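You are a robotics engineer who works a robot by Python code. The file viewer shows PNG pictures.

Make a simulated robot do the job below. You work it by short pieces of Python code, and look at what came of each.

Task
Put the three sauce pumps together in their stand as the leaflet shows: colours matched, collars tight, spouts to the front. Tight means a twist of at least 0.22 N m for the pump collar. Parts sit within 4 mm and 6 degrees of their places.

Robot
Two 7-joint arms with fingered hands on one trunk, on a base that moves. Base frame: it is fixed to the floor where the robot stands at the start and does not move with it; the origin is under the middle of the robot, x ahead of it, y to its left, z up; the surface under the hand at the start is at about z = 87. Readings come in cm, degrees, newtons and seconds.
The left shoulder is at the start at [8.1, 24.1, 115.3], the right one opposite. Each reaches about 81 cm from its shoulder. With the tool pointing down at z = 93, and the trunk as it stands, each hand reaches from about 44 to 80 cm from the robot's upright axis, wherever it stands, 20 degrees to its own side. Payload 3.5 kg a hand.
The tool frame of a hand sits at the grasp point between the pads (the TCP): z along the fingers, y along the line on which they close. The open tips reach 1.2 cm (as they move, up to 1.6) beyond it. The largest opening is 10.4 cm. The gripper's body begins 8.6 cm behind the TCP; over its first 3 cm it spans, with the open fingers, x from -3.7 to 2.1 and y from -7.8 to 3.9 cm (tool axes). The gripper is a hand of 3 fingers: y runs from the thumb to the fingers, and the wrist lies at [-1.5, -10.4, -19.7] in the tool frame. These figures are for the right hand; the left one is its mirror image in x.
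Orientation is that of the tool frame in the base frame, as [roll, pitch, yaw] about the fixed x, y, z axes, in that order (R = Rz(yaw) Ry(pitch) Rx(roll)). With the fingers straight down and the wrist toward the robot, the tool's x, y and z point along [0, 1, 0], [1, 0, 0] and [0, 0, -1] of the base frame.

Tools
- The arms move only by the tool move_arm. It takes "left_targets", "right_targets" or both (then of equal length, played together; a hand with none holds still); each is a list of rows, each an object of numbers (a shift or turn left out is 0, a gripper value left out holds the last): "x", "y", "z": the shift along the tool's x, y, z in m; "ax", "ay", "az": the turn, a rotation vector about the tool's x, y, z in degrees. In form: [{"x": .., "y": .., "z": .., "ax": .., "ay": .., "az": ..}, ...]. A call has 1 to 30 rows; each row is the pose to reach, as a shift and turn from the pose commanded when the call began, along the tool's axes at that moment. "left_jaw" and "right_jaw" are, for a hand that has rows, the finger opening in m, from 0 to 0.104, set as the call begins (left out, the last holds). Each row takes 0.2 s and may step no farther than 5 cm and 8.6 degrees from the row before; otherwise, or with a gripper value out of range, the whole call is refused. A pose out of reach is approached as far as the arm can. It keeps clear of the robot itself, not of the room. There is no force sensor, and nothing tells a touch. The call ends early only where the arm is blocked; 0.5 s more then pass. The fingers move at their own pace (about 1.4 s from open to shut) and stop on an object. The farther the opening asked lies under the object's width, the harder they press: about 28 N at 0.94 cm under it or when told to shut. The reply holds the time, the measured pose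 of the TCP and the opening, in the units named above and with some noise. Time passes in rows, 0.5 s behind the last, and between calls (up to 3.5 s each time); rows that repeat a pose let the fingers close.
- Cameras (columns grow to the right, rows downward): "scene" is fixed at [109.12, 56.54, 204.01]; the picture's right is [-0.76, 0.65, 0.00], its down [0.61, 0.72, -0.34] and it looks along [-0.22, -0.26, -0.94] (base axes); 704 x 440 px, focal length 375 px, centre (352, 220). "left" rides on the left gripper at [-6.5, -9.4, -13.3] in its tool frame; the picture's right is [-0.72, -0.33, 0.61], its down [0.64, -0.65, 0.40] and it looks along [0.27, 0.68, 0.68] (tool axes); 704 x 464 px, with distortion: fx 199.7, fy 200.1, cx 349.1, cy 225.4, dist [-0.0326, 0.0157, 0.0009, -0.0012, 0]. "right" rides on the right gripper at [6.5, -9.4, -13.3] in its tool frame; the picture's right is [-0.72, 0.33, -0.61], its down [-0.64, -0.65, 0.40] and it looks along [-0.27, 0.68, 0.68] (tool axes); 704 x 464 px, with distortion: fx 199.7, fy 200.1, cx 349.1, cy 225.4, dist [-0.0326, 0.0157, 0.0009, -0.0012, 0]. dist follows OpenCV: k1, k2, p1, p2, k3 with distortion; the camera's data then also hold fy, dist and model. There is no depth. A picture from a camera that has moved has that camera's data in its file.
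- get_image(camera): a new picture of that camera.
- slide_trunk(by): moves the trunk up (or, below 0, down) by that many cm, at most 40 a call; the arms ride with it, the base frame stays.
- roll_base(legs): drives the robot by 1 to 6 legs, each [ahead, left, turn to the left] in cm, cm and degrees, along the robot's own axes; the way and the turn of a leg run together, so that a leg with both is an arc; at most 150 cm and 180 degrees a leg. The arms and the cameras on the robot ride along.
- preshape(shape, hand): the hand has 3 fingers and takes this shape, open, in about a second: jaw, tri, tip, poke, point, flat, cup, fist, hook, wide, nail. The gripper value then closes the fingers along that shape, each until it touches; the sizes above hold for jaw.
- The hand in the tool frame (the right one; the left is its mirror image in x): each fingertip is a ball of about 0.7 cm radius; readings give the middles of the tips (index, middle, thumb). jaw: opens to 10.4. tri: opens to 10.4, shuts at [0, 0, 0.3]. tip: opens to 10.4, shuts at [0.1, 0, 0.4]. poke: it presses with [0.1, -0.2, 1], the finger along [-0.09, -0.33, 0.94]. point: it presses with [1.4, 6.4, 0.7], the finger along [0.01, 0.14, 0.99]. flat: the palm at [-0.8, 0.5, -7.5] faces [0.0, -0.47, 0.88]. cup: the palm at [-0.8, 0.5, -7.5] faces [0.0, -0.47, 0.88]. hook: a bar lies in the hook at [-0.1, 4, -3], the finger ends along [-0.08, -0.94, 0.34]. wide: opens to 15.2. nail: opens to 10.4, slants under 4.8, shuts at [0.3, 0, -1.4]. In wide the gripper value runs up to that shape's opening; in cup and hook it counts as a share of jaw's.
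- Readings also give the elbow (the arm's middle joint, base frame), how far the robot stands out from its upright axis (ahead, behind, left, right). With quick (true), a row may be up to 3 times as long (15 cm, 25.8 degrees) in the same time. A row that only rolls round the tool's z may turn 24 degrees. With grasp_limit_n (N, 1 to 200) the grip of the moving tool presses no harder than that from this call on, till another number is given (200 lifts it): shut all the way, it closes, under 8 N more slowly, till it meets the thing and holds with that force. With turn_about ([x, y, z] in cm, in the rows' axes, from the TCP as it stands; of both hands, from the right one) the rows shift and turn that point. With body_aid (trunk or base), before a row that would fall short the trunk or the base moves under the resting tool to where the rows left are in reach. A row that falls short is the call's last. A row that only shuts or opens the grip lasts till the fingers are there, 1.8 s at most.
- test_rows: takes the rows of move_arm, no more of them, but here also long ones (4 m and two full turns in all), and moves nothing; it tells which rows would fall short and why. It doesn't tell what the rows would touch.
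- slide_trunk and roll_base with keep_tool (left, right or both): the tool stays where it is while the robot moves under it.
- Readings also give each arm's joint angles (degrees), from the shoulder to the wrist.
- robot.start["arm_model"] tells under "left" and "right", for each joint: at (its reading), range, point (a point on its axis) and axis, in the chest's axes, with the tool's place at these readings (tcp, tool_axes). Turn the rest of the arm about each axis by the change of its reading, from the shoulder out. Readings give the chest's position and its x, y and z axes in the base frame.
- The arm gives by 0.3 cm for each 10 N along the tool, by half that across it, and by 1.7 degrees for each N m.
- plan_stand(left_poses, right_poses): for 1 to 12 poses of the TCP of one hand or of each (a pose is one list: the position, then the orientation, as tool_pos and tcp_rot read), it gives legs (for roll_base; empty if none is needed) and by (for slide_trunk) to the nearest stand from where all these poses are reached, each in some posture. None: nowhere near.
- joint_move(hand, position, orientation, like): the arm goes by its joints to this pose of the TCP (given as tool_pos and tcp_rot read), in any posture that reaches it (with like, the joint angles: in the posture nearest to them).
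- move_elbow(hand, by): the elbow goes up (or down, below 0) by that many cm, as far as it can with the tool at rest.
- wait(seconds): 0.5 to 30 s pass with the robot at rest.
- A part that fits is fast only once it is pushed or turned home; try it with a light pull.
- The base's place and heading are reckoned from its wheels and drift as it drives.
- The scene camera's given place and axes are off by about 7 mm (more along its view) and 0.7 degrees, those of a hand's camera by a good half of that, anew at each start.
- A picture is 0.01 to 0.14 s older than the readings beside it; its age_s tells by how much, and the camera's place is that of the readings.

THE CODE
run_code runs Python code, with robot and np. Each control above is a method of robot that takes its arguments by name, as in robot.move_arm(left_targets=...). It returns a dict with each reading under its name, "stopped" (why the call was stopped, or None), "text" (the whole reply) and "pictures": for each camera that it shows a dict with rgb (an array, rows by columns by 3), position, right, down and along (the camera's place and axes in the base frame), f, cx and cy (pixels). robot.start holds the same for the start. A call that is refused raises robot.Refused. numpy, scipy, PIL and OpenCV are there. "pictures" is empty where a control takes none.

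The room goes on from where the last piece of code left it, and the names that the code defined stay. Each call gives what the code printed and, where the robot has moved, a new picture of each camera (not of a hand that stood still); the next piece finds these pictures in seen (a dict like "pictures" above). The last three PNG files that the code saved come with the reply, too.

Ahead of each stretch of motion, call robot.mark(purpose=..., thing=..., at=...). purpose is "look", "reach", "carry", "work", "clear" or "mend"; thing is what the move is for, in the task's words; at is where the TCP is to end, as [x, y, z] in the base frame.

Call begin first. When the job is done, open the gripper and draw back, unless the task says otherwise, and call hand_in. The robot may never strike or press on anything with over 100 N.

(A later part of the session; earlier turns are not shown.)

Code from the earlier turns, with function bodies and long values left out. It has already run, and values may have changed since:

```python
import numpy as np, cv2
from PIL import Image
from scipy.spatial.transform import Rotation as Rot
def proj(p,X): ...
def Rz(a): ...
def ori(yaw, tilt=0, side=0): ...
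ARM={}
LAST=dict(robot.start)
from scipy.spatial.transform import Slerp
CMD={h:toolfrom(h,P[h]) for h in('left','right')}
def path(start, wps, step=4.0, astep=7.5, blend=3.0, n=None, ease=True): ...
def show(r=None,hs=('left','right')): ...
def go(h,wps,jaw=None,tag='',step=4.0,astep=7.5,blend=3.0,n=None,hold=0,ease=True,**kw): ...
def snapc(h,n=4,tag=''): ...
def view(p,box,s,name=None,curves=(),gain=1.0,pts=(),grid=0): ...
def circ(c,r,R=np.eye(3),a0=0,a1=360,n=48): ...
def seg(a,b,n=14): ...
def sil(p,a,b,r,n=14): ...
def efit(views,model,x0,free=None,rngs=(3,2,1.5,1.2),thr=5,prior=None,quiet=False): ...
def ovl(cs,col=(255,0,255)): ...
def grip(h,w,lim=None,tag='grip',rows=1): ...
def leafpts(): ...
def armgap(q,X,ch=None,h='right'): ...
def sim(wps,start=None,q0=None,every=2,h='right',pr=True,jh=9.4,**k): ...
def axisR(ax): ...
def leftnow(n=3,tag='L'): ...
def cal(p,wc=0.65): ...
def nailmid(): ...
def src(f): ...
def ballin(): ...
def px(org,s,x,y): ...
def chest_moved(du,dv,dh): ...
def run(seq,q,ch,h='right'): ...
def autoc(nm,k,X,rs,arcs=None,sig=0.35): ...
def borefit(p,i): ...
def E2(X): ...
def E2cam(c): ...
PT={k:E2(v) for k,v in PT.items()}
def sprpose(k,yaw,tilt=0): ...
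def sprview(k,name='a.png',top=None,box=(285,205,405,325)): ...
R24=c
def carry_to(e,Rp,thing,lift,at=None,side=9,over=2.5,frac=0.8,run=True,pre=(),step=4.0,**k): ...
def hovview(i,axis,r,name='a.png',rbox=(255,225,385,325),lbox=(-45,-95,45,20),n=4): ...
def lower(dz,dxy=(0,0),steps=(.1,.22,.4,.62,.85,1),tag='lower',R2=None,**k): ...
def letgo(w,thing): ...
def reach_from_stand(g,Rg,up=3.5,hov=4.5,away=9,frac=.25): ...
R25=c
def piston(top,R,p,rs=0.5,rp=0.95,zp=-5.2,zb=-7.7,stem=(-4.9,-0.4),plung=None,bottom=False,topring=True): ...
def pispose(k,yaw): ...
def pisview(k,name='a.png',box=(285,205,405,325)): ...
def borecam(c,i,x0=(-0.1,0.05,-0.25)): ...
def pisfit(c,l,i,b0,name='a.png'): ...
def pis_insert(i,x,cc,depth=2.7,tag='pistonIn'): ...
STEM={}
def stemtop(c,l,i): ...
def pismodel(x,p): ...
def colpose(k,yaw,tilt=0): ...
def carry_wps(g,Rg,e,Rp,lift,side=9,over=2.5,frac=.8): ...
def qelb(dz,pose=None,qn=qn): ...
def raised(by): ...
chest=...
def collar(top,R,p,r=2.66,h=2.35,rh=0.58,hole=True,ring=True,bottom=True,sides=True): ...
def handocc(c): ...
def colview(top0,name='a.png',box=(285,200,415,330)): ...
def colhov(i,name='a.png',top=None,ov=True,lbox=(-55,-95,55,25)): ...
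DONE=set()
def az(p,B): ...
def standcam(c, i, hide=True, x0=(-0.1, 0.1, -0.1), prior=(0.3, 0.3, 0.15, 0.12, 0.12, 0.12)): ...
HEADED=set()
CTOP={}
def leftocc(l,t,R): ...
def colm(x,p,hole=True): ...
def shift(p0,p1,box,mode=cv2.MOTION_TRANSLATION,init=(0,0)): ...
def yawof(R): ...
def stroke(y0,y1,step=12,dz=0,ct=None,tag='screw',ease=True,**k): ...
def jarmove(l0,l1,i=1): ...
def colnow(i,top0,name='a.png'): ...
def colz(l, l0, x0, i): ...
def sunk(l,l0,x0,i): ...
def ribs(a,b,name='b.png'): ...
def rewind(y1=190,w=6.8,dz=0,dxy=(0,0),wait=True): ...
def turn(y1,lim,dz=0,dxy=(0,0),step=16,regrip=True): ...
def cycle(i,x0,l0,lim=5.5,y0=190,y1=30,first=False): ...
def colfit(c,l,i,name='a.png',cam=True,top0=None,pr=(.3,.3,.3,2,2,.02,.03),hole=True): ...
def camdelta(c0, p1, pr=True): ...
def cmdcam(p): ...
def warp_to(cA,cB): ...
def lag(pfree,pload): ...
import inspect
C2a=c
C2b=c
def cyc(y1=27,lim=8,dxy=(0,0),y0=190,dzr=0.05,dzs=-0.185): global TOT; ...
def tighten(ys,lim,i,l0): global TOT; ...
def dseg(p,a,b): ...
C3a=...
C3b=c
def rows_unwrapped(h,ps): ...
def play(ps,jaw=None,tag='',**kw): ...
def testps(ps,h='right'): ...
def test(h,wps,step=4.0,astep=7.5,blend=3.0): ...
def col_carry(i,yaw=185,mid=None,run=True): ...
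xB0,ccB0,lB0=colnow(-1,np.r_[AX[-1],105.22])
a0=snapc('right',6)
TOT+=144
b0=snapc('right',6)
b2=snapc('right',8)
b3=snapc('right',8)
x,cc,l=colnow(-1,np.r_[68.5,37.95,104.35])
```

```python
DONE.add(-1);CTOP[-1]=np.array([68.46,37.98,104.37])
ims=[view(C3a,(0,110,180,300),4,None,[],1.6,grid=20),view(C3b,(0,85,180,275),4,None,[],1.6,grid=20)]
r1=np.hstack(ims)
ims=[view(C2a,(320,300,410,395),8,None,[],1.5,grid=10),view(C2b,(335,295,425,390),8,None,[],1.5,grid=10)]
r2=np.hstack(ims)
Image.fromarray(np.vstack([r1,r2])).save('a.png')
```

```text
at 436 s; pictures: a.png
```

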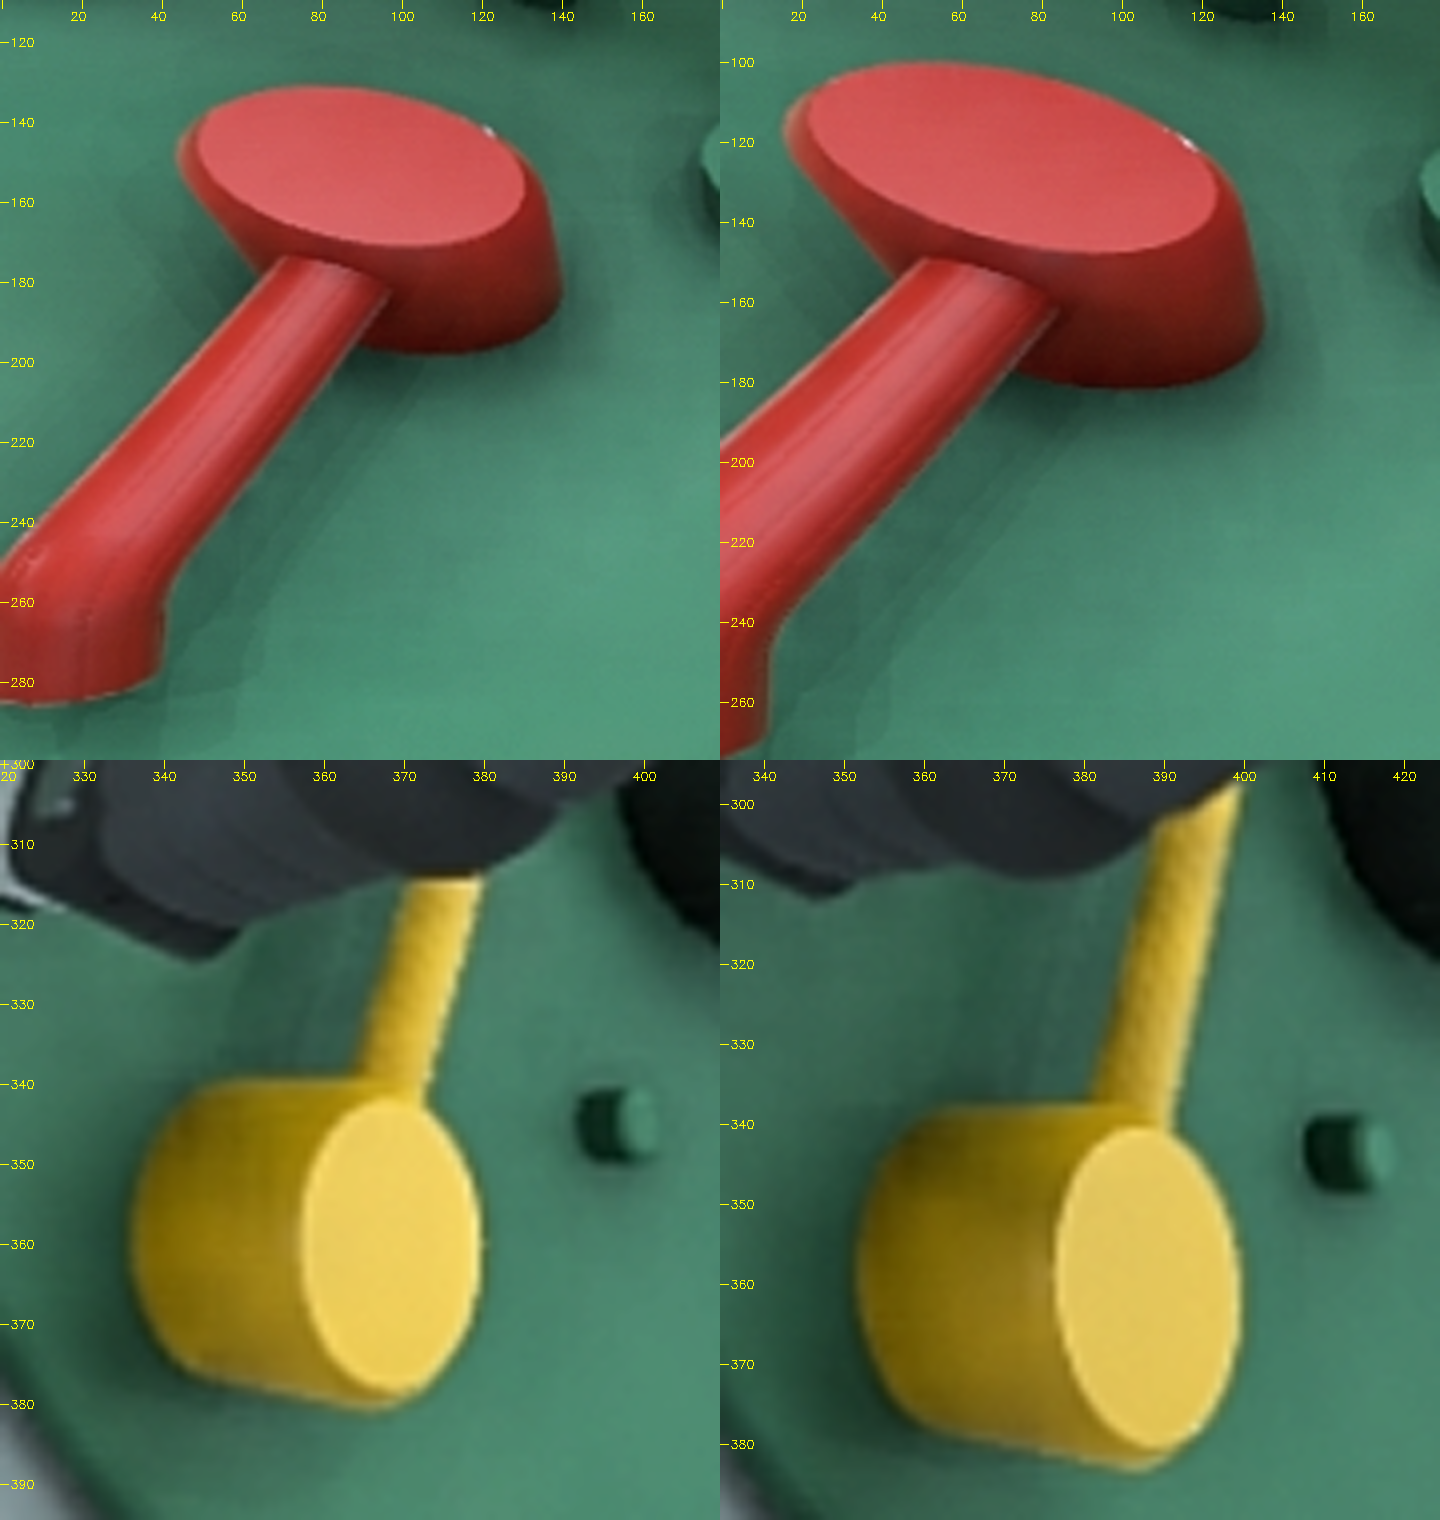

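```python
HG=dict(rt=1.33,r=1.45,h=2.55,z0=0.65,sl=0.05,rs=0.4,ch=0.2)
def headm(p,top,R,g=None,spout=True,bottom=True,L=(1.9,5.2)):
    # R: head axes, x along the spout, z up
    g=g or HG;ax=R[:,2];d=R.T@(p['position']-top);a=np.degrees(np.arctan2(d[1],d[0]))
    cs=[circ(top,g['rt'],R,a-180,a+180,60)]+sil(p,top-ax*(g['ch']+.15),top-ax*(g['h']-.2),g['r'],10)
    if bottom: cs+=[circ(top-ax*g['h'],g['r'],R,a-70,a+70,24)]
    if spout: cs+=sil(p,top+R@[L[0],0,-g['z0']-g['sl']*L[0]],top+R@[L[1],0,-g['z0']-g['sl']*L[1]],g['rs'],20)
    return cs
def hm(x,p):
    g=dict(rt=x[4],r=x[5],h=x[6],z0=x[7],sl=x[8],rs=x[9],ch=.2);return headm(p,x[:3],Rz(x[3]),g)
def clean(c):
    c=dict(c);c['occ']=c['occ'].copy();return c
Vs=[C2a,C2b,C3a,C3b];HF={}
for k,a0 in(('red',201),('blue',199.7),('yel',35.6)):
    vs=Vs if k!='blue' else [C3a,C3b,R24,R25] if False else Vs
    if k=='blue': vs=[C3a,C3b]
    x=efit(vs,hm,np.r_[PT[k],a0,1.3,1.45,2.55,.65,.05,.4],rngs=(6,4,3,2,1.5),prior=(.5,.5,.1 if k=='blue' else .3,5,.2,.2,.3,.3,.1,.1));HF[k]=x
ims=[]
for k,c,s in(('red',C3a,4),('red',C2a,9),('yel',C3b,4),('yel',C2b,6),('blue',C3a,6),('blue',C3b,6)):
    x=HF[k];u=proj(c,x[:3]+Rz(x[3])@[1.5,0,-1])[0];hw=int(260/s);x0=int(np.clip(u[0]-hw,0,704-2*hw));y0=int(np.clip(u[1]-hw,0,464-2*hw))
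    ims.append(cv2.resize(view(c,(x0,y0,x0+2*hw,y0+2*hw),s,None,ovl(hm(x,c),(255,255,255)),1.5),(520,520)))
Image.fromarray(np.vstack([np.hstack(ims[:3]),np.hstack(ims[3:])])).save('a.png')
```

```text
fit [101.92, 30.01, 90.5, 198.76, 1.32, 1.51, 2.73, 0.83, 0.07, 0.45] n 549 mad 0.25 sd [0.02, 0.02, 0.02, 0.42, 0.0, 0.01, 0.03, 0.03, 0.02, 0.0]
fit [107.02, 23.67, 90.89, 198.44, 1.29, 1.47, 2.65, 0.72, 0.02, 0.45] n 266 mad 0.07 sd [0.11, 0.03, 0.12, 0.48, 0.01, 0.02, 0.06, 0.18, 0.09, 0.01]
fit [92.12, 12.24, 90.54, 33.93, 1.31, 1.49, 2.68, 0.69, 0.07, 0.45] n 459 mad 0.25 sd [0.01, 0.01, 0.01, 0.27, 0.01, 0.01, 0.03, 0.04, 0.02, 0.0]
at 436 s; pictures: a.png
```

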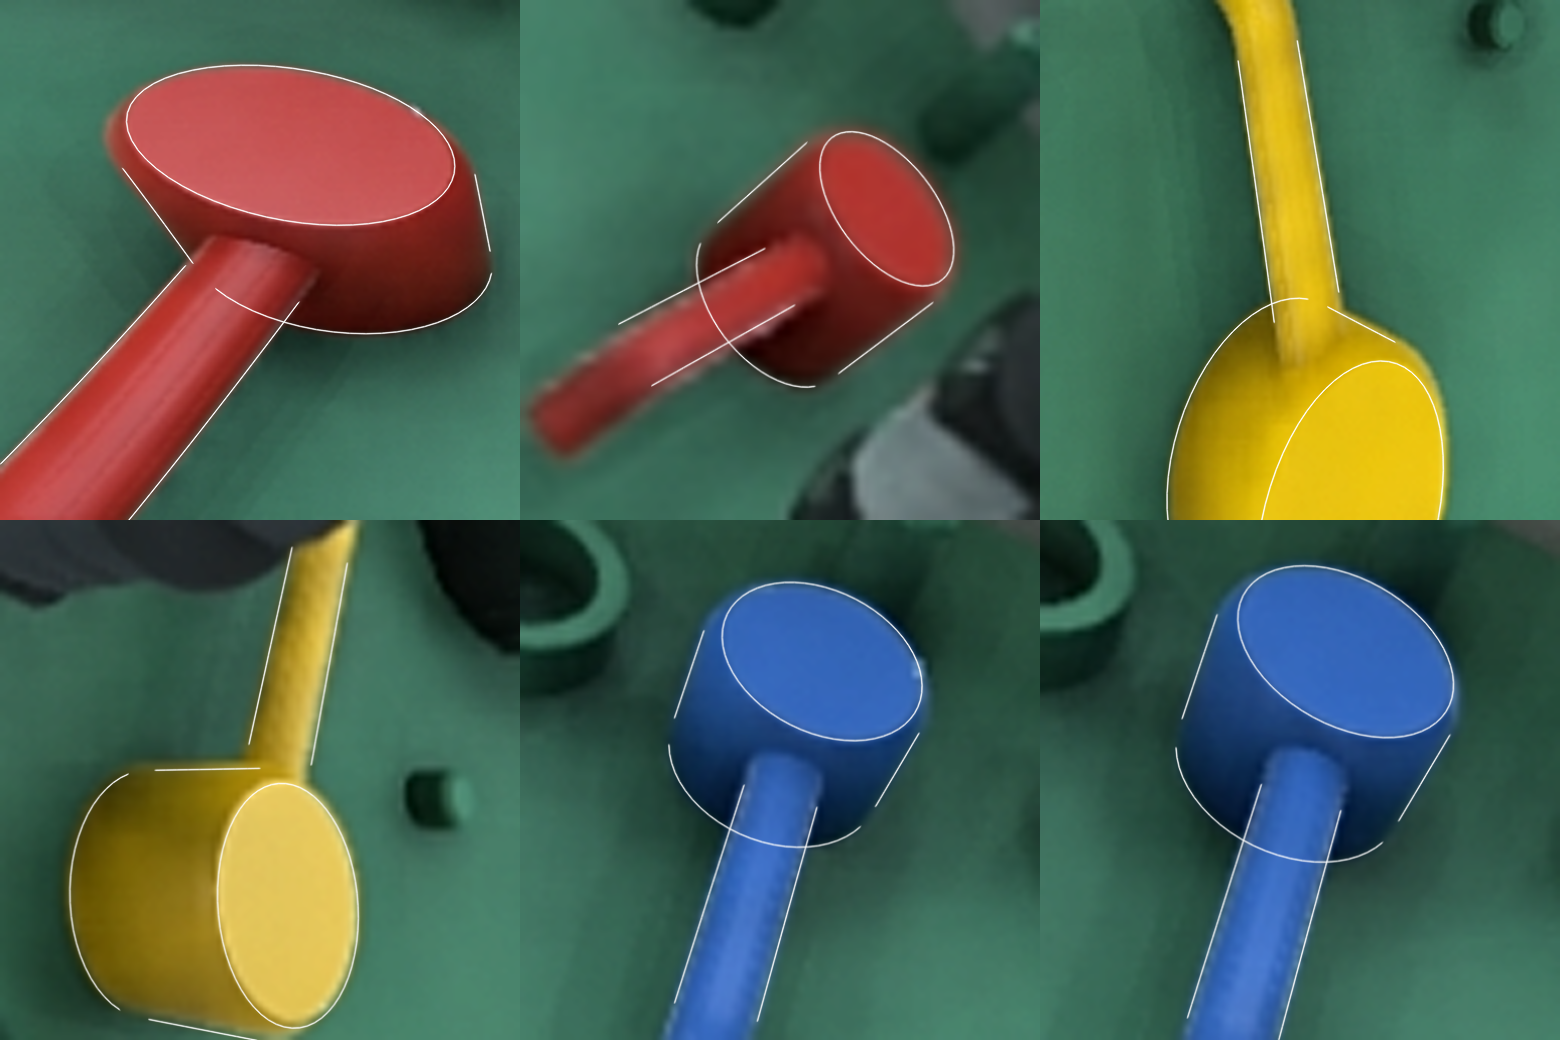

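```python
HG=dict(rt=1.3,r=1.5,h=2.7,z0=0.75,sl=0.06,rs=0.45,ch=0.2)
HD={'red':(np.array([101.8,30.0,90.62]),199.7),'blue':(np.array([107.04,23.78,90.62]),199.0),'yel':(np.array([92.12,12.25,90.62]),34.5)}
HT=np.array([-0.22,0.05,-0.8])
def headpose(k,yaw,tilt=0,side=0):
    R=ori(yaw,tilt,side);cen=HD[k][0]-[0,0,1.15];return cen-R@np.array([HT[0],HT[1],0.35]),R
t,R=CMD['right']
for k in('red','blue'):
  for yaw,tl,sd in((65,0,0),(70,0,0),(80,0,0),(68,0,-10),(68,0,-18),(68,0,10),(68,10,0),(68,-10,0),(-28,0,0)):
    g,Rg=headpose(k,yaw,tl,sd)
    w=[(t+[0,0,9.4],R),(t+[9,-2,9.2],Slerp([0,1],Rot.from_matrix([R,Rg]))(.3).as_matrix()),(g+[-3,.6,8],Rg),(g+[0,0,3.5],Rg),(g,Rg)]
    print(k,yaw,tl,sd,end=' ');sim(w,jh=15.4,blend=2.0,pr=False)
print(chest()[0],ARM['right']['rng'])
```

```text
red 65 0 0 rows 15 max err 0.01 min leaf 7.2 min jars 13.4 min margin 8.0 q end [ 61.  81. -98.  44. 155. -31. -57.]
red 70 0 0 rows 15 max err 0.02 min leaf 7.2 min jars 13.4 min margin 3.0 q end [ 60.  78. -99.  38. 161. -36. -67.]
red 80 0 0 rows 15 max err 0.03 min leaf 7.5 min jars 13.4 min margin 1.0 q end [ 55.  66. -89.  11. 163. -57. -81.]
red 68 0 -10 rows 15 max err 0.02 min leaf 7.4 min jars 13.4 min margin 8.0 q end [ 59.  85. -94.  57. 130. -19. -42.]
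red 68 0 -18 rows 15 max err 0.02 min leaf 7.4 min jars 13.4 min margin 8.0 q end [ 56.  87. -91.  66.  87. -15.  -4.]
red 68 0 10 rows 15 max err 0.96 min leaf 6.2 min jars 13.4 min margin 3.0 q end [ 47.  71. -73.  20. 153. -53. -64.]
red 68 10 0 rows 15 max err 0.02 min leaf 4.1 min jars 13.4 min margin 1.0 q end [  6.  80. -33.  48. 159. -28. -73.]
red 68 -10 0 rows 15 max err 0.02 min leaf 7.9 min jars 13.4 min margin 8.0 q end [ 58.  69. -82.  23. 132. -50. -52.]
red -28 0 0 rows 15 max err 0.01 min leaf 8.0 min jars 10.7 min margin 8.0 q end [ 59.  69. -76.  50.  54. -69. 101.]
blue 65 0 0 rows 16 max err 1.83 min leaf 3.4 min jars 13.4 min margin 3.0 q end [ 29.  68. -14.  17. 107. -54. -65.]
blue 70 0 0 rows 16 max err 2.72 min leaf 6.0 min jars 13.4 min margin 1.0 q end [ 45.  65. -16.   3. 100. -59. -79.]
blue 80 0 0 rows 16 max err 4.19 min leaf 3.6 min jars 13.4 min margin 2.0 q end [ 31.  68. -10.  16. 105. -63. -80.]
blue 68 0 -10 rows 16 max err 0.02 min leaf 5.8 min jars 13.4 min margin 1.0 q end [ 46.  79. -85.  31. 163. -34. -76.]
blue 68 0 -18 rows 16 max err 0.01 min leaf 7.0 min jars 13.4 min margin 5.0 q end [  62.   85. -106.   48.  159.  -17.  -73.]
blue 68 0 10 rows 16 max err 6.48 min leaf 6.6 min jars 13.4 min margin 1.0 q end [ 49.  66.  -9.   3.  93. -65. -76.]
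blue 68 10 0 rows 16 max err 4.61 min leaf 6.1 min jars 13.4 min margin 1.0 q end [ 111.   96. -146.   56.  163.  -23.  -74.]
blue 68 -10 0 rows 16 max err 3.06 min leaf 6.9 min jars 13.4 min margin 3.0 q end [  57.   73. -103.   18.  161.  -50.  -67.]
blue -28 0 0 rows 17 max err 0.01 min leaf 7.7 min jars 12.9 min margin 8.0 q end [ 58.  70. -80.  36.  62. -59.  89.]
[ 23.08   9.91 127.7 ] [[ -66.  170.]
 [ -23.  147.]
 [-147.  147.]
 [   2.  144.]
 [-164.  164.]
 [-115.  115.]
 [-172.  172.]]
at 436 s; pictures: none, as the robot has not moved
```

```python
FRONT=215.45;IDX={'red':1,'yel':0,'blue':-1}
def placepose(k,Rg,ztop=112.5,dyaw=None):
    dy=((FRONT-HD[k][1]+180)%360-180) if dyaw is None else dyaw
    R=Rz(dy)@Rg;cen=np.r_[STEM[IDX[k]][:2],ztop-1.15];return cen-R@np.array([HT[0],HT[1],0.35]),R
def chain(k,yaw,tl,sd,start=None,q0=None,pr=False):
    t,R=start or CMD['right'];g,Rg=headpose(k,yaw,tl,sd);e,Rp=placepose(k,Rg,dyaw=180.95 if k=='yel' else None)
    sl=lambda A,B,f:Slerp([0,1],Rot.from_matrix([A,B]))(f).as_matrix()
    d=(g-t)*[1,1,0];d/=np.linalg.norm(d)
    w=[(np.r_[t[:2],max(t[2]+3,113)],R),(np.r_[(t+d*12)[:2],max(t[2]+3,113)],sl(R,Rg,.35)),(g-d*3+[0,0,8],Rg),(g+[0,0,3.5],Rg),(g,Rg)]
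    print(k,yaw,tl,sd,'\n   pick ',end=' ');s,q=sim(w,start=(t,R),q0=q0,jh=15.4,blend=2.0,pr=pr)
    dy=180.95 if k=='yel' else (FRONT-HD[k][1]);f=lambda s:Rz(dy*s)@Rg
    w=[(g+[0,0,7],f(.08)),((g+e)/2*[1,1,0]+[0,0,113],f(.5)),(e+[0,0,2.5],Rp),(e,Rp),(e-[0,0,5.5],Rp)]
    print('   place',end=' ');s,q=sim(w,start=s,q0=q,jh=15.4,blend=2.0,pr=pr);return (s[0]+[0,0,3],s[1]),q
for a in((66,0,0),(66,0,-5),(68,0,-8)): sR,qR=chain('red',*a)
sR,qR=chain('red',66,0,-5)
for a in((-35,0,0),(-55,0,0),(-75,0,0),(-95,0,0)): sY,qY=chain('yel',*a,start=sR,q0=qR)
sY,qY=chain('yel',-45,0,0,start=sR,q0=qR)
for a in((-26,0,0),(-26,-10,0),(64,0,-8),(64,0,-12),(66,0,-15)): chain('blue',*a,start=sY,q0=qY)
```

```text
red 66 0 0 
   pick  rows 15 max err 0.02 min leaf 7.3 min jars 13.5 min margin 7.0 q end [ 61.  80. -99.  43. 157. -32. -60.]
   place rows 19 max err 0.01 min leaf 7.7 min jars 12.0 min margin 13.0 q end [ 83.  60. -79. 114.  56. -70.  55.]
red 66 0 -5 
   pick  rows 15 max err 0.01 min leaf 7.3 min jars 13.5 min margin 8.0 q end [ 61.  83. -96.  51. 143. -24. -50.]
   place rows 19 max err 0.01 min leaf 7.8 min jars 11.5 min margin 28.0 q end [ 80.  58. -75. 115.  51. -77.  54.]
red 68 0 -8 
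   pick  rows 15 max err 0.01 min leaf 7.4 min jars 13.5 min margin 8.0 q end [ 60.  84. -96.  54. 138. -22. -48.]
   place rows 19 max err 0.01 min leaf 7.8 min jars 11.2 min margin 27.0 q end [ 79.  56. -74. 115.  50. -79.  52.]
red 66 0 -5 
   pick  rows 15 max err 0.01 min leaf 7.3 min jars 13.5 min margin 8.0 q end [ 61.  83. -96.  51. 143. -24. -50.]
   place rows 19 max err 0.01 min leaf 7.8 min jars 11.5 min margin 28.0 q end [ 80.  58. -75. 115.  51. -77.  54.]
yel -35 0 0 
   pick  rows 20 max err 0.0 min leaf 8.8 min jars 12.0 min margin 8.0 q end [  65.  103. -105.  102.   51.  -68.  134.]
   place rows 28 max err 0.01 min leaf 8.4 min jars 11.6 min margin 11.0 q end [ 63.  72. -54. 100. 107. -70. -45.]
yel -55 0 0 
   pick  rows 23 max err 0.0 min leaf 8.5 min jars 9.9 min margin 1.0 q end [  63.   98. -100.   94.   63.  -76.  143.]
   place rows 28 max err 0.0 min leaf 8.6 min jars 11.6 min margin 9.0 q end [ 67.  78. -62. 110.  97. -58. -19.]
yel -75 0 0 
   pick  rows 26 max err 0.02 min leaf 5.9 min jars 8.5 min margin 1.0 q end [ 113.   95. -143.   83.   71.  -87.  150.]
   place rows 28 max err 0.0 min leaf 4.5 min jars 12.0 min margin 7.0 q end [ 110.   80. -110.  118.   81.  -48.   14.]
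yel -95 0 0 
   pick  rows 28 max err 0.5 min leaf 7.6 min jars 8.0 min margin 1.0 q end [ 104.   87. -140.   71.   90.  -86.  158.]
   place rows 28 max err 0.02 min leaf 5.9 min jars 12.2 min margin 1.0 q end [ 75.  79. -72. 125.  61. -63.  44.]
yel -45 0 0 
   pick  rows 22 max err 0.0 min leaf 8.6 min jars 10.9 min margin 5.0 q end [  64.  100. -102.   98.   57.  -72.  139.]
   place rows 28 max err 0.01 min leaf 8.5 min jars 11.5 min margin 9.0 q end [ 65.  75. -59. 105. 103. -63. -33.]
blue -26 0 0 
   pick  rows 26 max err 0.02 min leaf 7.3 min jars 14.7 min margin 26.0 q end [ 54.  71. -74.  38.  60. -58.  88.]
   place rows 17 max err 0.02 min leaf 7.5 min jars 13.5 min margin 1.0 q end [ 122.   62. -126.  123.   74. -104.  145.]
blue -26 -10 0 
   pick  rows 26 max err 0.26 min leaf 8.0 min jars 16.4 min margin 9.0 q end [ 60.  62. -68.  11.  71. -57.  62.]
   place rows 17 max err 0.02 min leaf 8.2 min jars 14.0 min margin 1.0 q end [ 112.   71. -111.  121.   75. -104.  136.]
blue 64 0 -8 
   pick  rows 17 max err 0.01 min leaf 6.0 min jars 16.4 min margin 1.0 q end [ 48.  79. -89.  31. 163. -33. -71.]
   place rows 17 max err 0.02 min leaf 6.7 min jars 13.9 min margin 6.0 q end [ 47.  96. -49. 135.  56. -61.  48.]
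blue 64 0 -12 
   pick  rows 17 max err 0.01 min leaf 6.5 min jars 16.4 min margin 4.0 q end [ 54.  83. -97.  41. 160. -25. -68.]
   place rows 17 max err 0.02 min leaf 7.2 min jars 14.0 min margin 7.0 q end [ 57.  93. -58. 137.  52. -67.  48.]
blue 66 0 -15 
   pick  rows 17 max err 0.01 min leaf 6.7 min jars 16.4 min margin 6.0 q end [ 55.  84. -98.  45. 158. -21. -69.]
   place rows 17 max err 0.01 min leaf 7.3 min jars 14.0 min margin 6.0 q end [ 56.  92. -57. 138.  50. -69.  47.]
at 436 s; pictures: none, as the robot has not moved
```

```python
sl=lambda A,B,f:Slerp([0,1],Rot.from_matrix([A,B]))(f).as_matrix()
def headocc(c):
    c=handocc(c);return c
def headview(k,name='a.png',box=(285,180,425,330),top0=None,fixz=True):
    c=headocc(cal(snapc('right',4,'head')));t,R=c['tool'];top0=HD[k][0] if top0 is None else top0
    m=lambda x,p:headm(p,x[:3],Rz(x[3]))
    x=efit([c],m,np.r_[top0,HD[k][1]],free=[0,1,3] if fixz else None,rngs=(5,3,2,1.5,1.2))
    print('head middle in tool',R.T@(x[:3]-[0,0,1.15]-t),'spout',x[3].round(1))
    Image.fromarray(np.hstack([view(c,box,6,None,[],1.6),view(c,box,6,None,ovl(m(x,c),(255,255,255)),1.6)])).save(name);return c,x
t,R=CMD['right'];g,Rg=headpose('red',66,0,-5);d=(g-t)*[1,1,0];d/=np.linalg.norm(d)
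w=[(t+[0,0,9.4],R),(t+d*8+[0,0,9.2],sl(R,Rg,.3)),(g-d*3+[0,0,9],Rg),(g+[0,0,5.5],Rg),(g+[0,0,2.8],Rg)]
if test('right',w+[(g,Rg)],blend=2.0):
    robot.mark(purpose='reach',thing='red pump head',at=[float(a) for a in g])
    go('right',w,jaw=6.5,tag='reachHeadR',blend=2.0,hold=1);show(hs=['right']);print(LAST['right_fingertips'])
    cH,xH=headview('red')
```

```text
15 every row is in reach
t 439.3 stopped: None
  right [101.4, 29.88, 92.61] [-179.8, 4.7, 156.1] w 6.5 q [62.0, 87.1, -92.0, 56.1, 132.1, -26.8, -41.5] elbow [76.87, 5.23, 125.09] | cmd [101.55  30.06  92.6 ]
[[0.62, 4.01, 0.41], [-1.19, 4.04, 0.34], [0.0, -3.94, 0.34]]
fit [101.84, 30.01, 90.62, 200.41] n 134 mad 0.09 sd [0.02, 0.01, 0.27]
head middle in tool [-0.05  0.16  3.14] spout 200.4
at 439 s; pictures: scene, right, a.png
```

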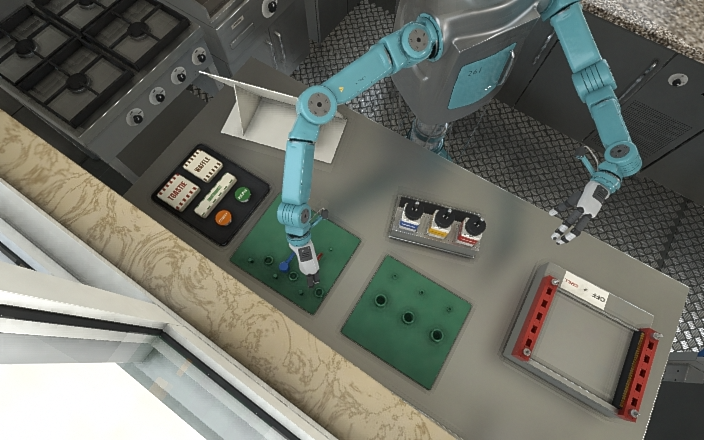

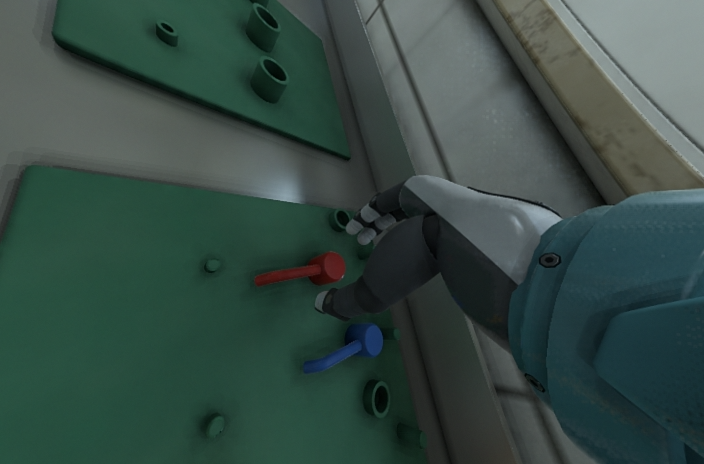

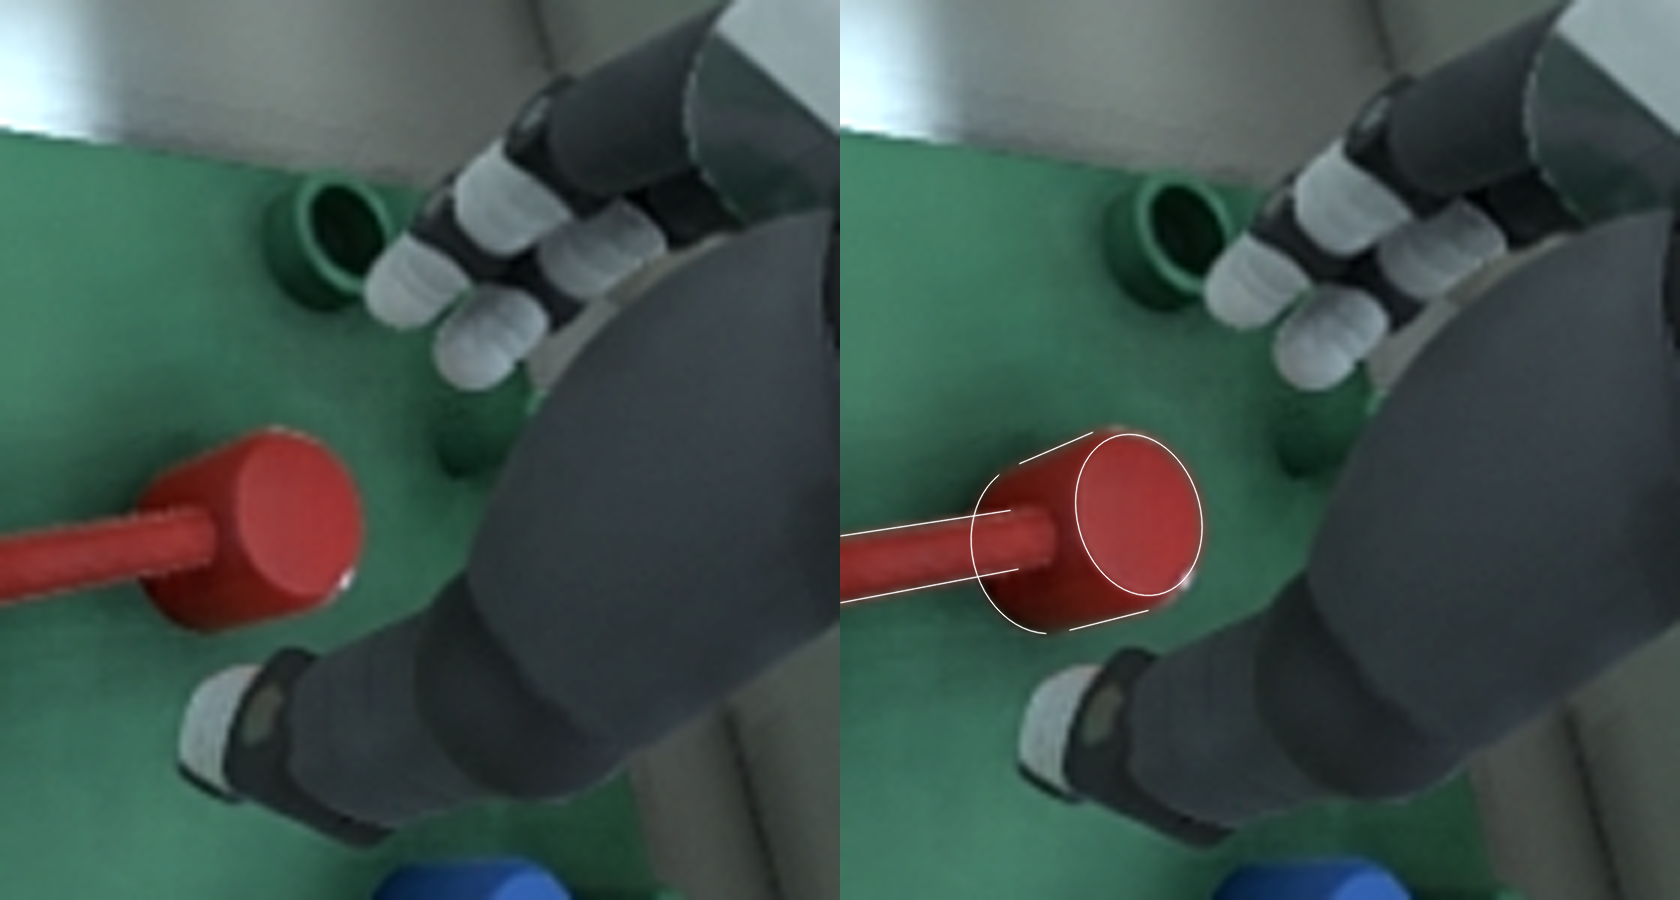

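```python
t,R=CMD['right'];tc,Rc=cH['tool'];HD['red']=(xH[:3].copy(),xH[3]);HT=np.array([-0.15,0.04,-0.8])
g,Rg=headpose('red',70,0,-5);g=g+(t-tc)*[1,1,0];print(g,t-tc)
ps=[(np.r_[t[:2]+(g-t)[:2]*a,t[2]+(g-t)[2]*b],sl(R,Rg,a)) for a,b in((.6,.25),(1,.6),(1,.88),(1,1))]
if testps(ps):
    play({'right':ps},{'right':4.4},'downHead');show(hs=['right']);print(LAST['right_fingertips']);cH,xH=headview('red',box=(285,200,415,330))
```

```text
[101.72  30.09  89.81] [0.07 0.06 0.01]
4 every row is in reach
t 440.5 stopped: None
  right [101.64, 29.99, 89.7] [179.9, 4.8, 160.1] w 4.19 q [55.1, 81.7, -89.8, 46.9, 149.3, -28.6, -60.3] elbow [76.95, 7.51, 122.74] | cmd [101.72  30.09  89.81]
[[0.62, 2.63, 0.38], [-1.12, 2.9, 0.4], [-0.01, -2.57, 0.22]]
fit [101.81, 30.0, 90.62, 200.3] n 73 mad 0.14 sd [0.03, 0.02, 0.32]
head middle in tool [-0.12 -0.02  0.31] spout 200.3
at 440 s; pictures: scene, right, a.png
```

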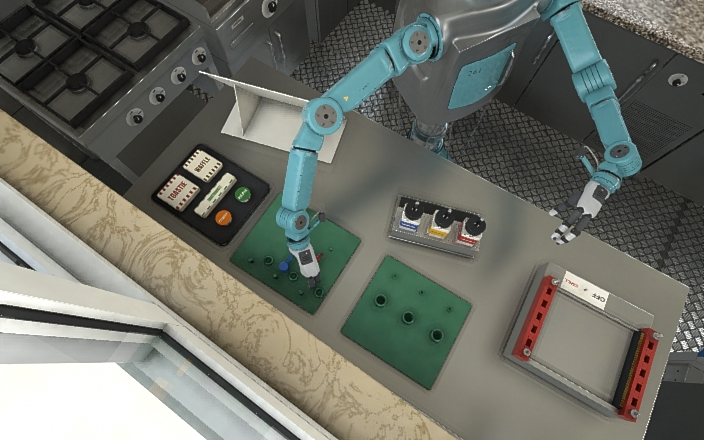

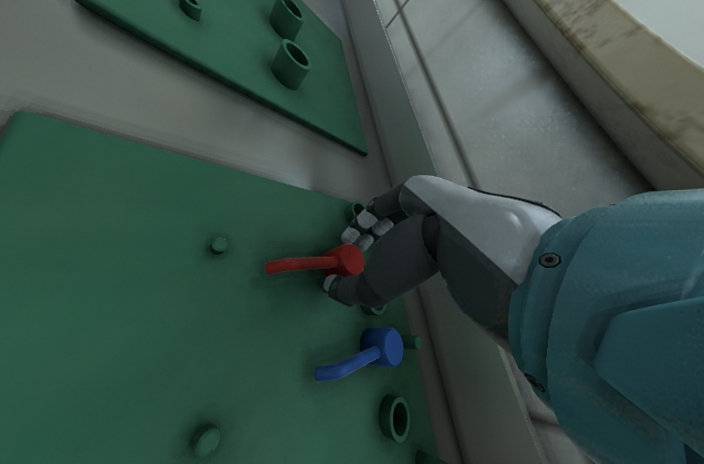

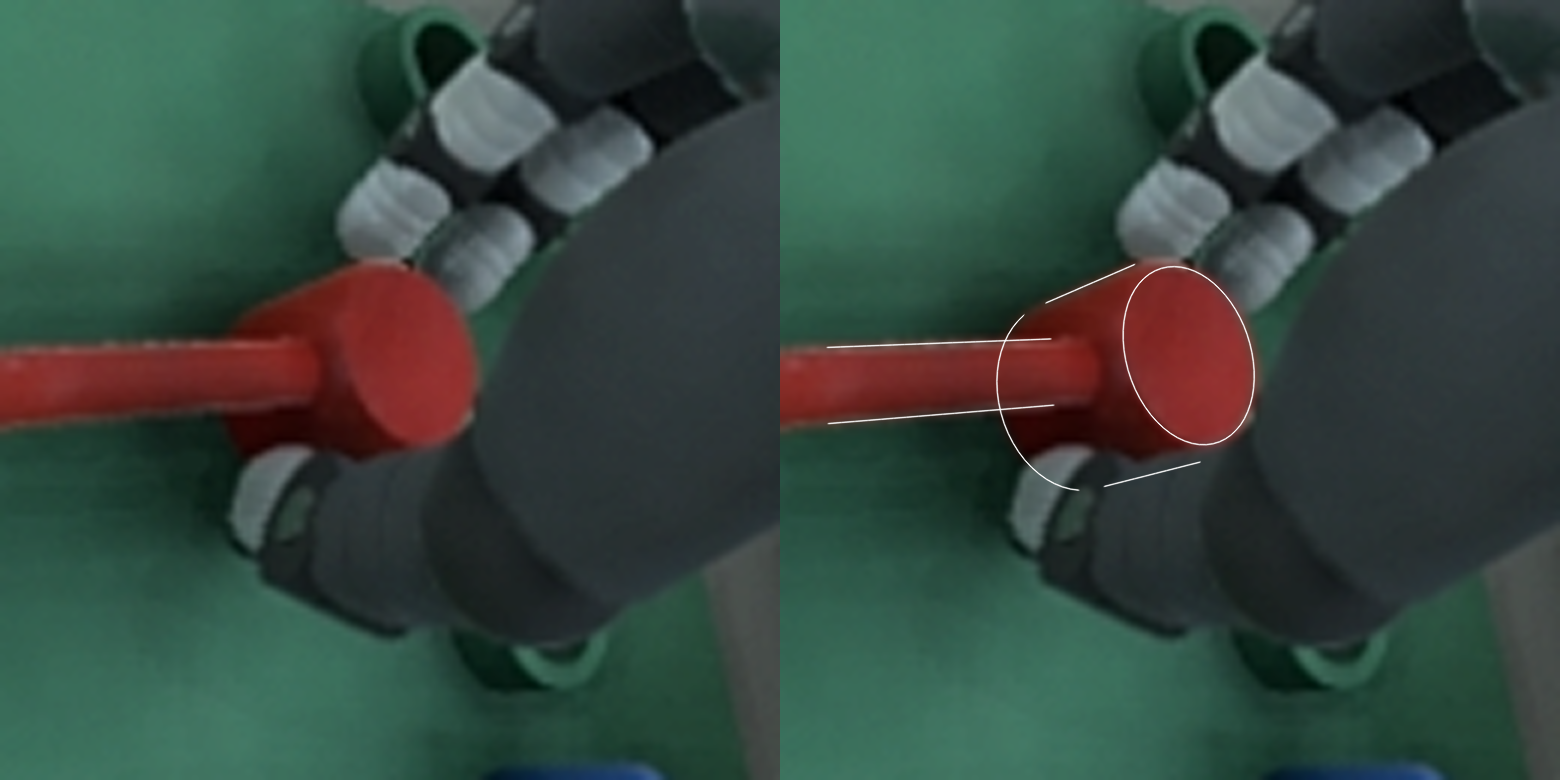

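```python
grip('right',0,15);show(hs=['right']);print(LAST['right_fingertips'],armgap(np.array(LAST['right_joint angles']),leafpts()))
def inhand(k,x0,name='a.png',box=(255,210,385,320),prior=(.3,.3,.3,6,4,4)):
    c=handocc(cal(snapc('right',6,'head')));t,R=c['tool']
    x=efit([c],hm6,x0,rngs=(4,3,2,1.5,1.2),prior=prior)
    print('top in tool',R.T@(x[:3]-t),'spout',x[3].round(1),'lean',x[4:].round(1))
    Image.fromarray(np.hstack([view(c,box,6,None,[],1.6),view(c,box,6,None,ovl(hm6(x,c),(255,255,255)),1.6)])).save(name);return c,x
def HR(x): return axisR([x[4]/57.3,x[5]/57.3,1])@Rz(x[3])
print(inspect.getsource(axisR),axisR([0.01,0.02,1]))
def hm6(x,p): return headm(p,x[:3],HR(x),L=(1.9,5.2))
cG,xG=inhand('red',np.r_[xH,0,0])
```

```text
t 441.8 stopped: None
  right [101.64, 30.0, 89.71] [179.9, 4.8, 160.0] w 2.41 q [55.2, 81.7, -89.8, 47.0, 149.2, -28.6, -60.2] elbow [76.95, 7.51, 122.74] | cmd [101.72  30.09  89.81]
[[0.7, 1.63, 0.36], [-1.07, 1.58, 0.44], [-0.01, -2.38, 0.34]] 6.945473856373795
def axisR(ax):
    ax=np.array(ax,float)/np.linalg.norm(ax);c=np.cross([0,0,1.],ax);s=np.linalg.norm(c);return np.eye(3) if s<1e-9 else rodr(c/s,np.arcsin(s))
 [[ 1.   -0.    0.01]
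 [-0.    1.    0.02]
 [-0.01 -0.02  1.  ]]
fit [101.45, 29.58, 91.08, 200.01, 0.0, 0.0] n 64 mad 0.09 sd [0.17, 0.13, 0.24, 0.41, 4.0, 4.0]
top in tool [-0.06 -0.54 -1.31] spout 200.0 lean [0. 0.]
at 442 s; pictures: scene, right, a.png
```

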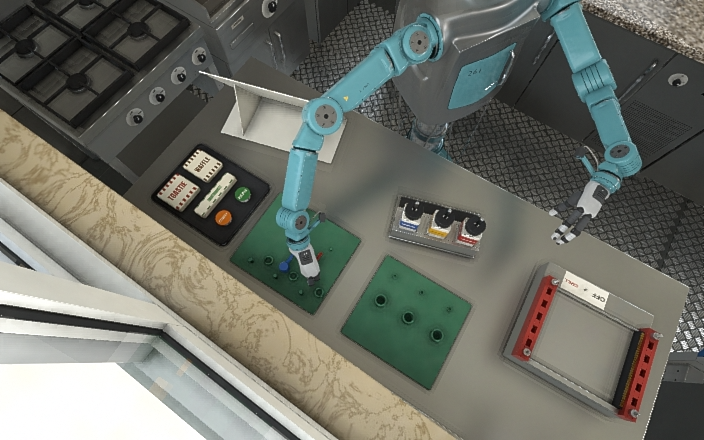

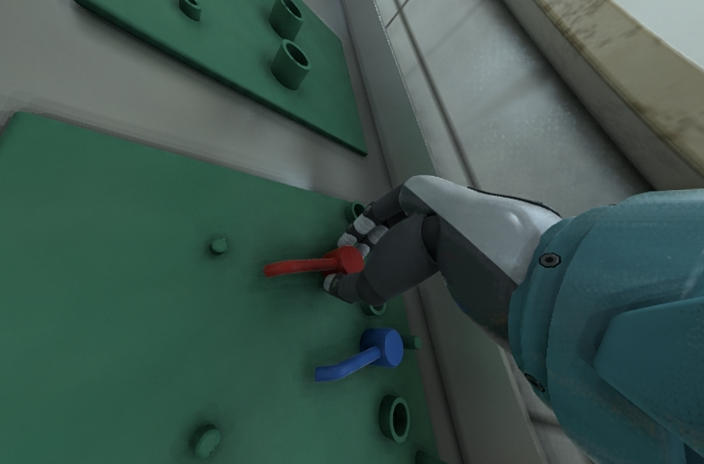

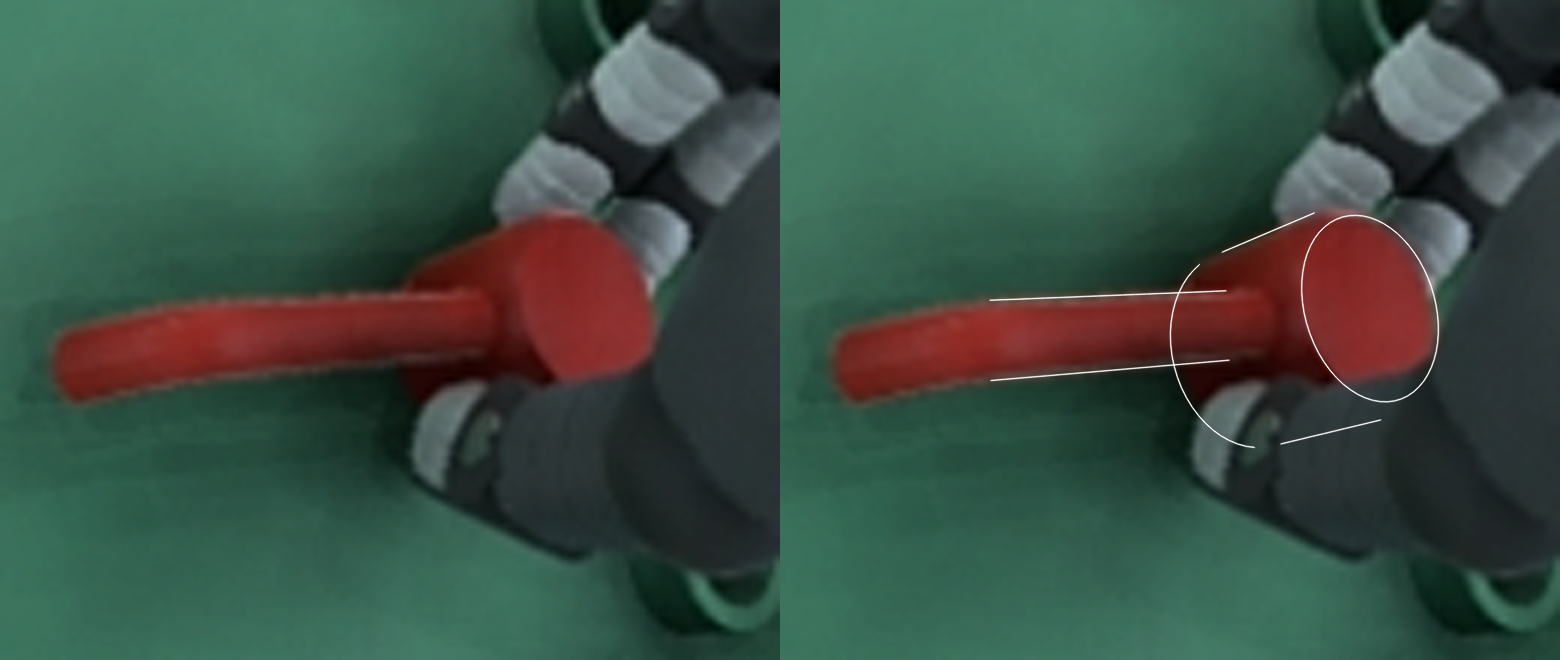

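```python
cG,xG=inhand('red',np.r_[xH[:2]+[-.08,-.22],90.62,xH[3],0.1,0.1],prior=(.3,.3,.01,6,1,1))
def head_carry(k,xG,cG,run=True,dyaw=None,mid=None,ztop=112.45):
    global HTOP,HROT
    g,Rg=CMD['right'];tc,Rc=cG['tool'];HTOP=Rc.T@(xG[:3]-tc);HROT=Rc.T@HR(xG);i=IDX[k]
    dy=FRONT-xG[3] if dyaw is None else dyaw;f=lambda s:Rz(dy*s)@Rg;Rp=f(1)
    e=np.r_[STEM[i][:2],ztop]-Rp@HTOP-[0.1,-0.05,0.1];d=(g-e)*[1,1,0];d/=np.linalg.norm(d)
    w=[(g+[0,0,7],f(.05)),(np.r_[(e+d*20)[:2] if mid is None else mid,112.0],f(.55)),(e+d*5+[0,0,2.2],f(.92)),(e+[0,0,1.4],Rp),(e,Rp)];s=(g+[0,0,.8],Rg)
    ps=[s]+path(s,w,blend=2.5,astep=8);ps.append(ps[-1]);sim(w,blend=2.5,pr=False,jh=15.4)
    # least gap from the head and its spout to the other pumps
    P=np.vstack([circ([0,0,-2.7],1.5,n=12),[[x,0,-1.25-.06*x] for x in(2,3,4,5)],[[6.6,0,-2.3]]]);gap={}
    for j in STEM:
        if j==i: continue
        O=seg(STEM[j]-[0,0,5],STEM[j],10) if j not in HEADED else np.vstack([circ(STEM[j]+[0,0,1.2],1.5,n=12),seg(STEM[j]+[0,0,.9],STEM[j]+[0,0,.6]+Rz(FRONT)@[6.6,0,0],8)])
        gap[j]=round(min(np.linalg.norm((t+R@HTOP+P@(R@HROT).T)[:,None]-O[None],axis=2).min() for t,R in path(s,w,blend=2.5,astep=2,step=1)),1)
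    print('gaps',gap,len(ps),e)
    if testps(ps) and run and min(gap.values())>1.5:
        robot.mark(purpose='carry',thing={'red':'red','yel':'yellow','blue':'blue'}[k]+' pump head',at=[float(a) for a in e-[0,0,2.5]]);play({'right':ps},tag='carryHead');show(hs=['right']);print(LAST['right_fingertips']);return True
lpre=leftnow(5)
if head_carry('red',xG,cG):
    c=handocc(cal(snapc('right',6,'hov')));l=leftnow(6);t,R=c['tool'];top=t+R@HTOP;Rh=R@HROT
    o=lambda p:ovl(headm(p,top,Rh),(255,255,255))+ovl([circ(STEM[1],.36),circ(CTOP[1],2.64)]+sil(p,STEM[1]-[0,0,4],STEM[1]-[0,0,.2],.5),(0,255,255))
    A=view(c,(250,215,380,325),6,None,[],1.8,grid=10);B=view(c,(250,215,380,325),6,None,o(c),1.8);C=view(l,(470,160,600,270),6,None,[],1.5,grid=10);D_=view(l,(470,160,600,270),6,None,o(l),1.5)
    Image.fromarray(np.vstack([np.hstack([A,B]),np.hstack([C,D_])])).save('a.png')
```

```text
fit [101.77, 29.82, 90.62, 200.48, 0.71, 0.55] n 67 mad 0.14 sd [0.04, 0.04, 0.01, 0.4, 1.36, 1.31]
top in tool [-0.24 -0.21 -0.83] spout 200.5 lean [0.7 0.6]
  left drift [ 0.02 -0.04  0.01  0.03  0.01 -0.01] 8
rows 17 max err 0.01 min leaf 7.5 min jars 14.2 min margin 22.0 q end [ 83.  57. -68. 114.  58. -82.  47.]
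gaps {0: np.float64(2.9), -1: np.float64(2.9)} 19 [ 57.92  52.83 111.51]
19 every row is in reach
t 446.1 stopped: None
  right [57.76, 52.87, 111.37] [179.9, 4.9, 174.9] w 2.16 q [84.1, 57.1, -70.0, 113.9, 58.5, -81.1, 47.5] elbow [73.79, 21.33, 125.15] | cmd [ 57.92  52.83 111.51]
[[0.57, 1.6, 0.41], [-1.21, 1.64, 0.4], [-0.02, -2.15, 0.29]]
  left drift [ 0.01 -0.03  0.01  0.02  0.01 -0.01] 8
at 446 s; pictures: scene, right, a.png
```

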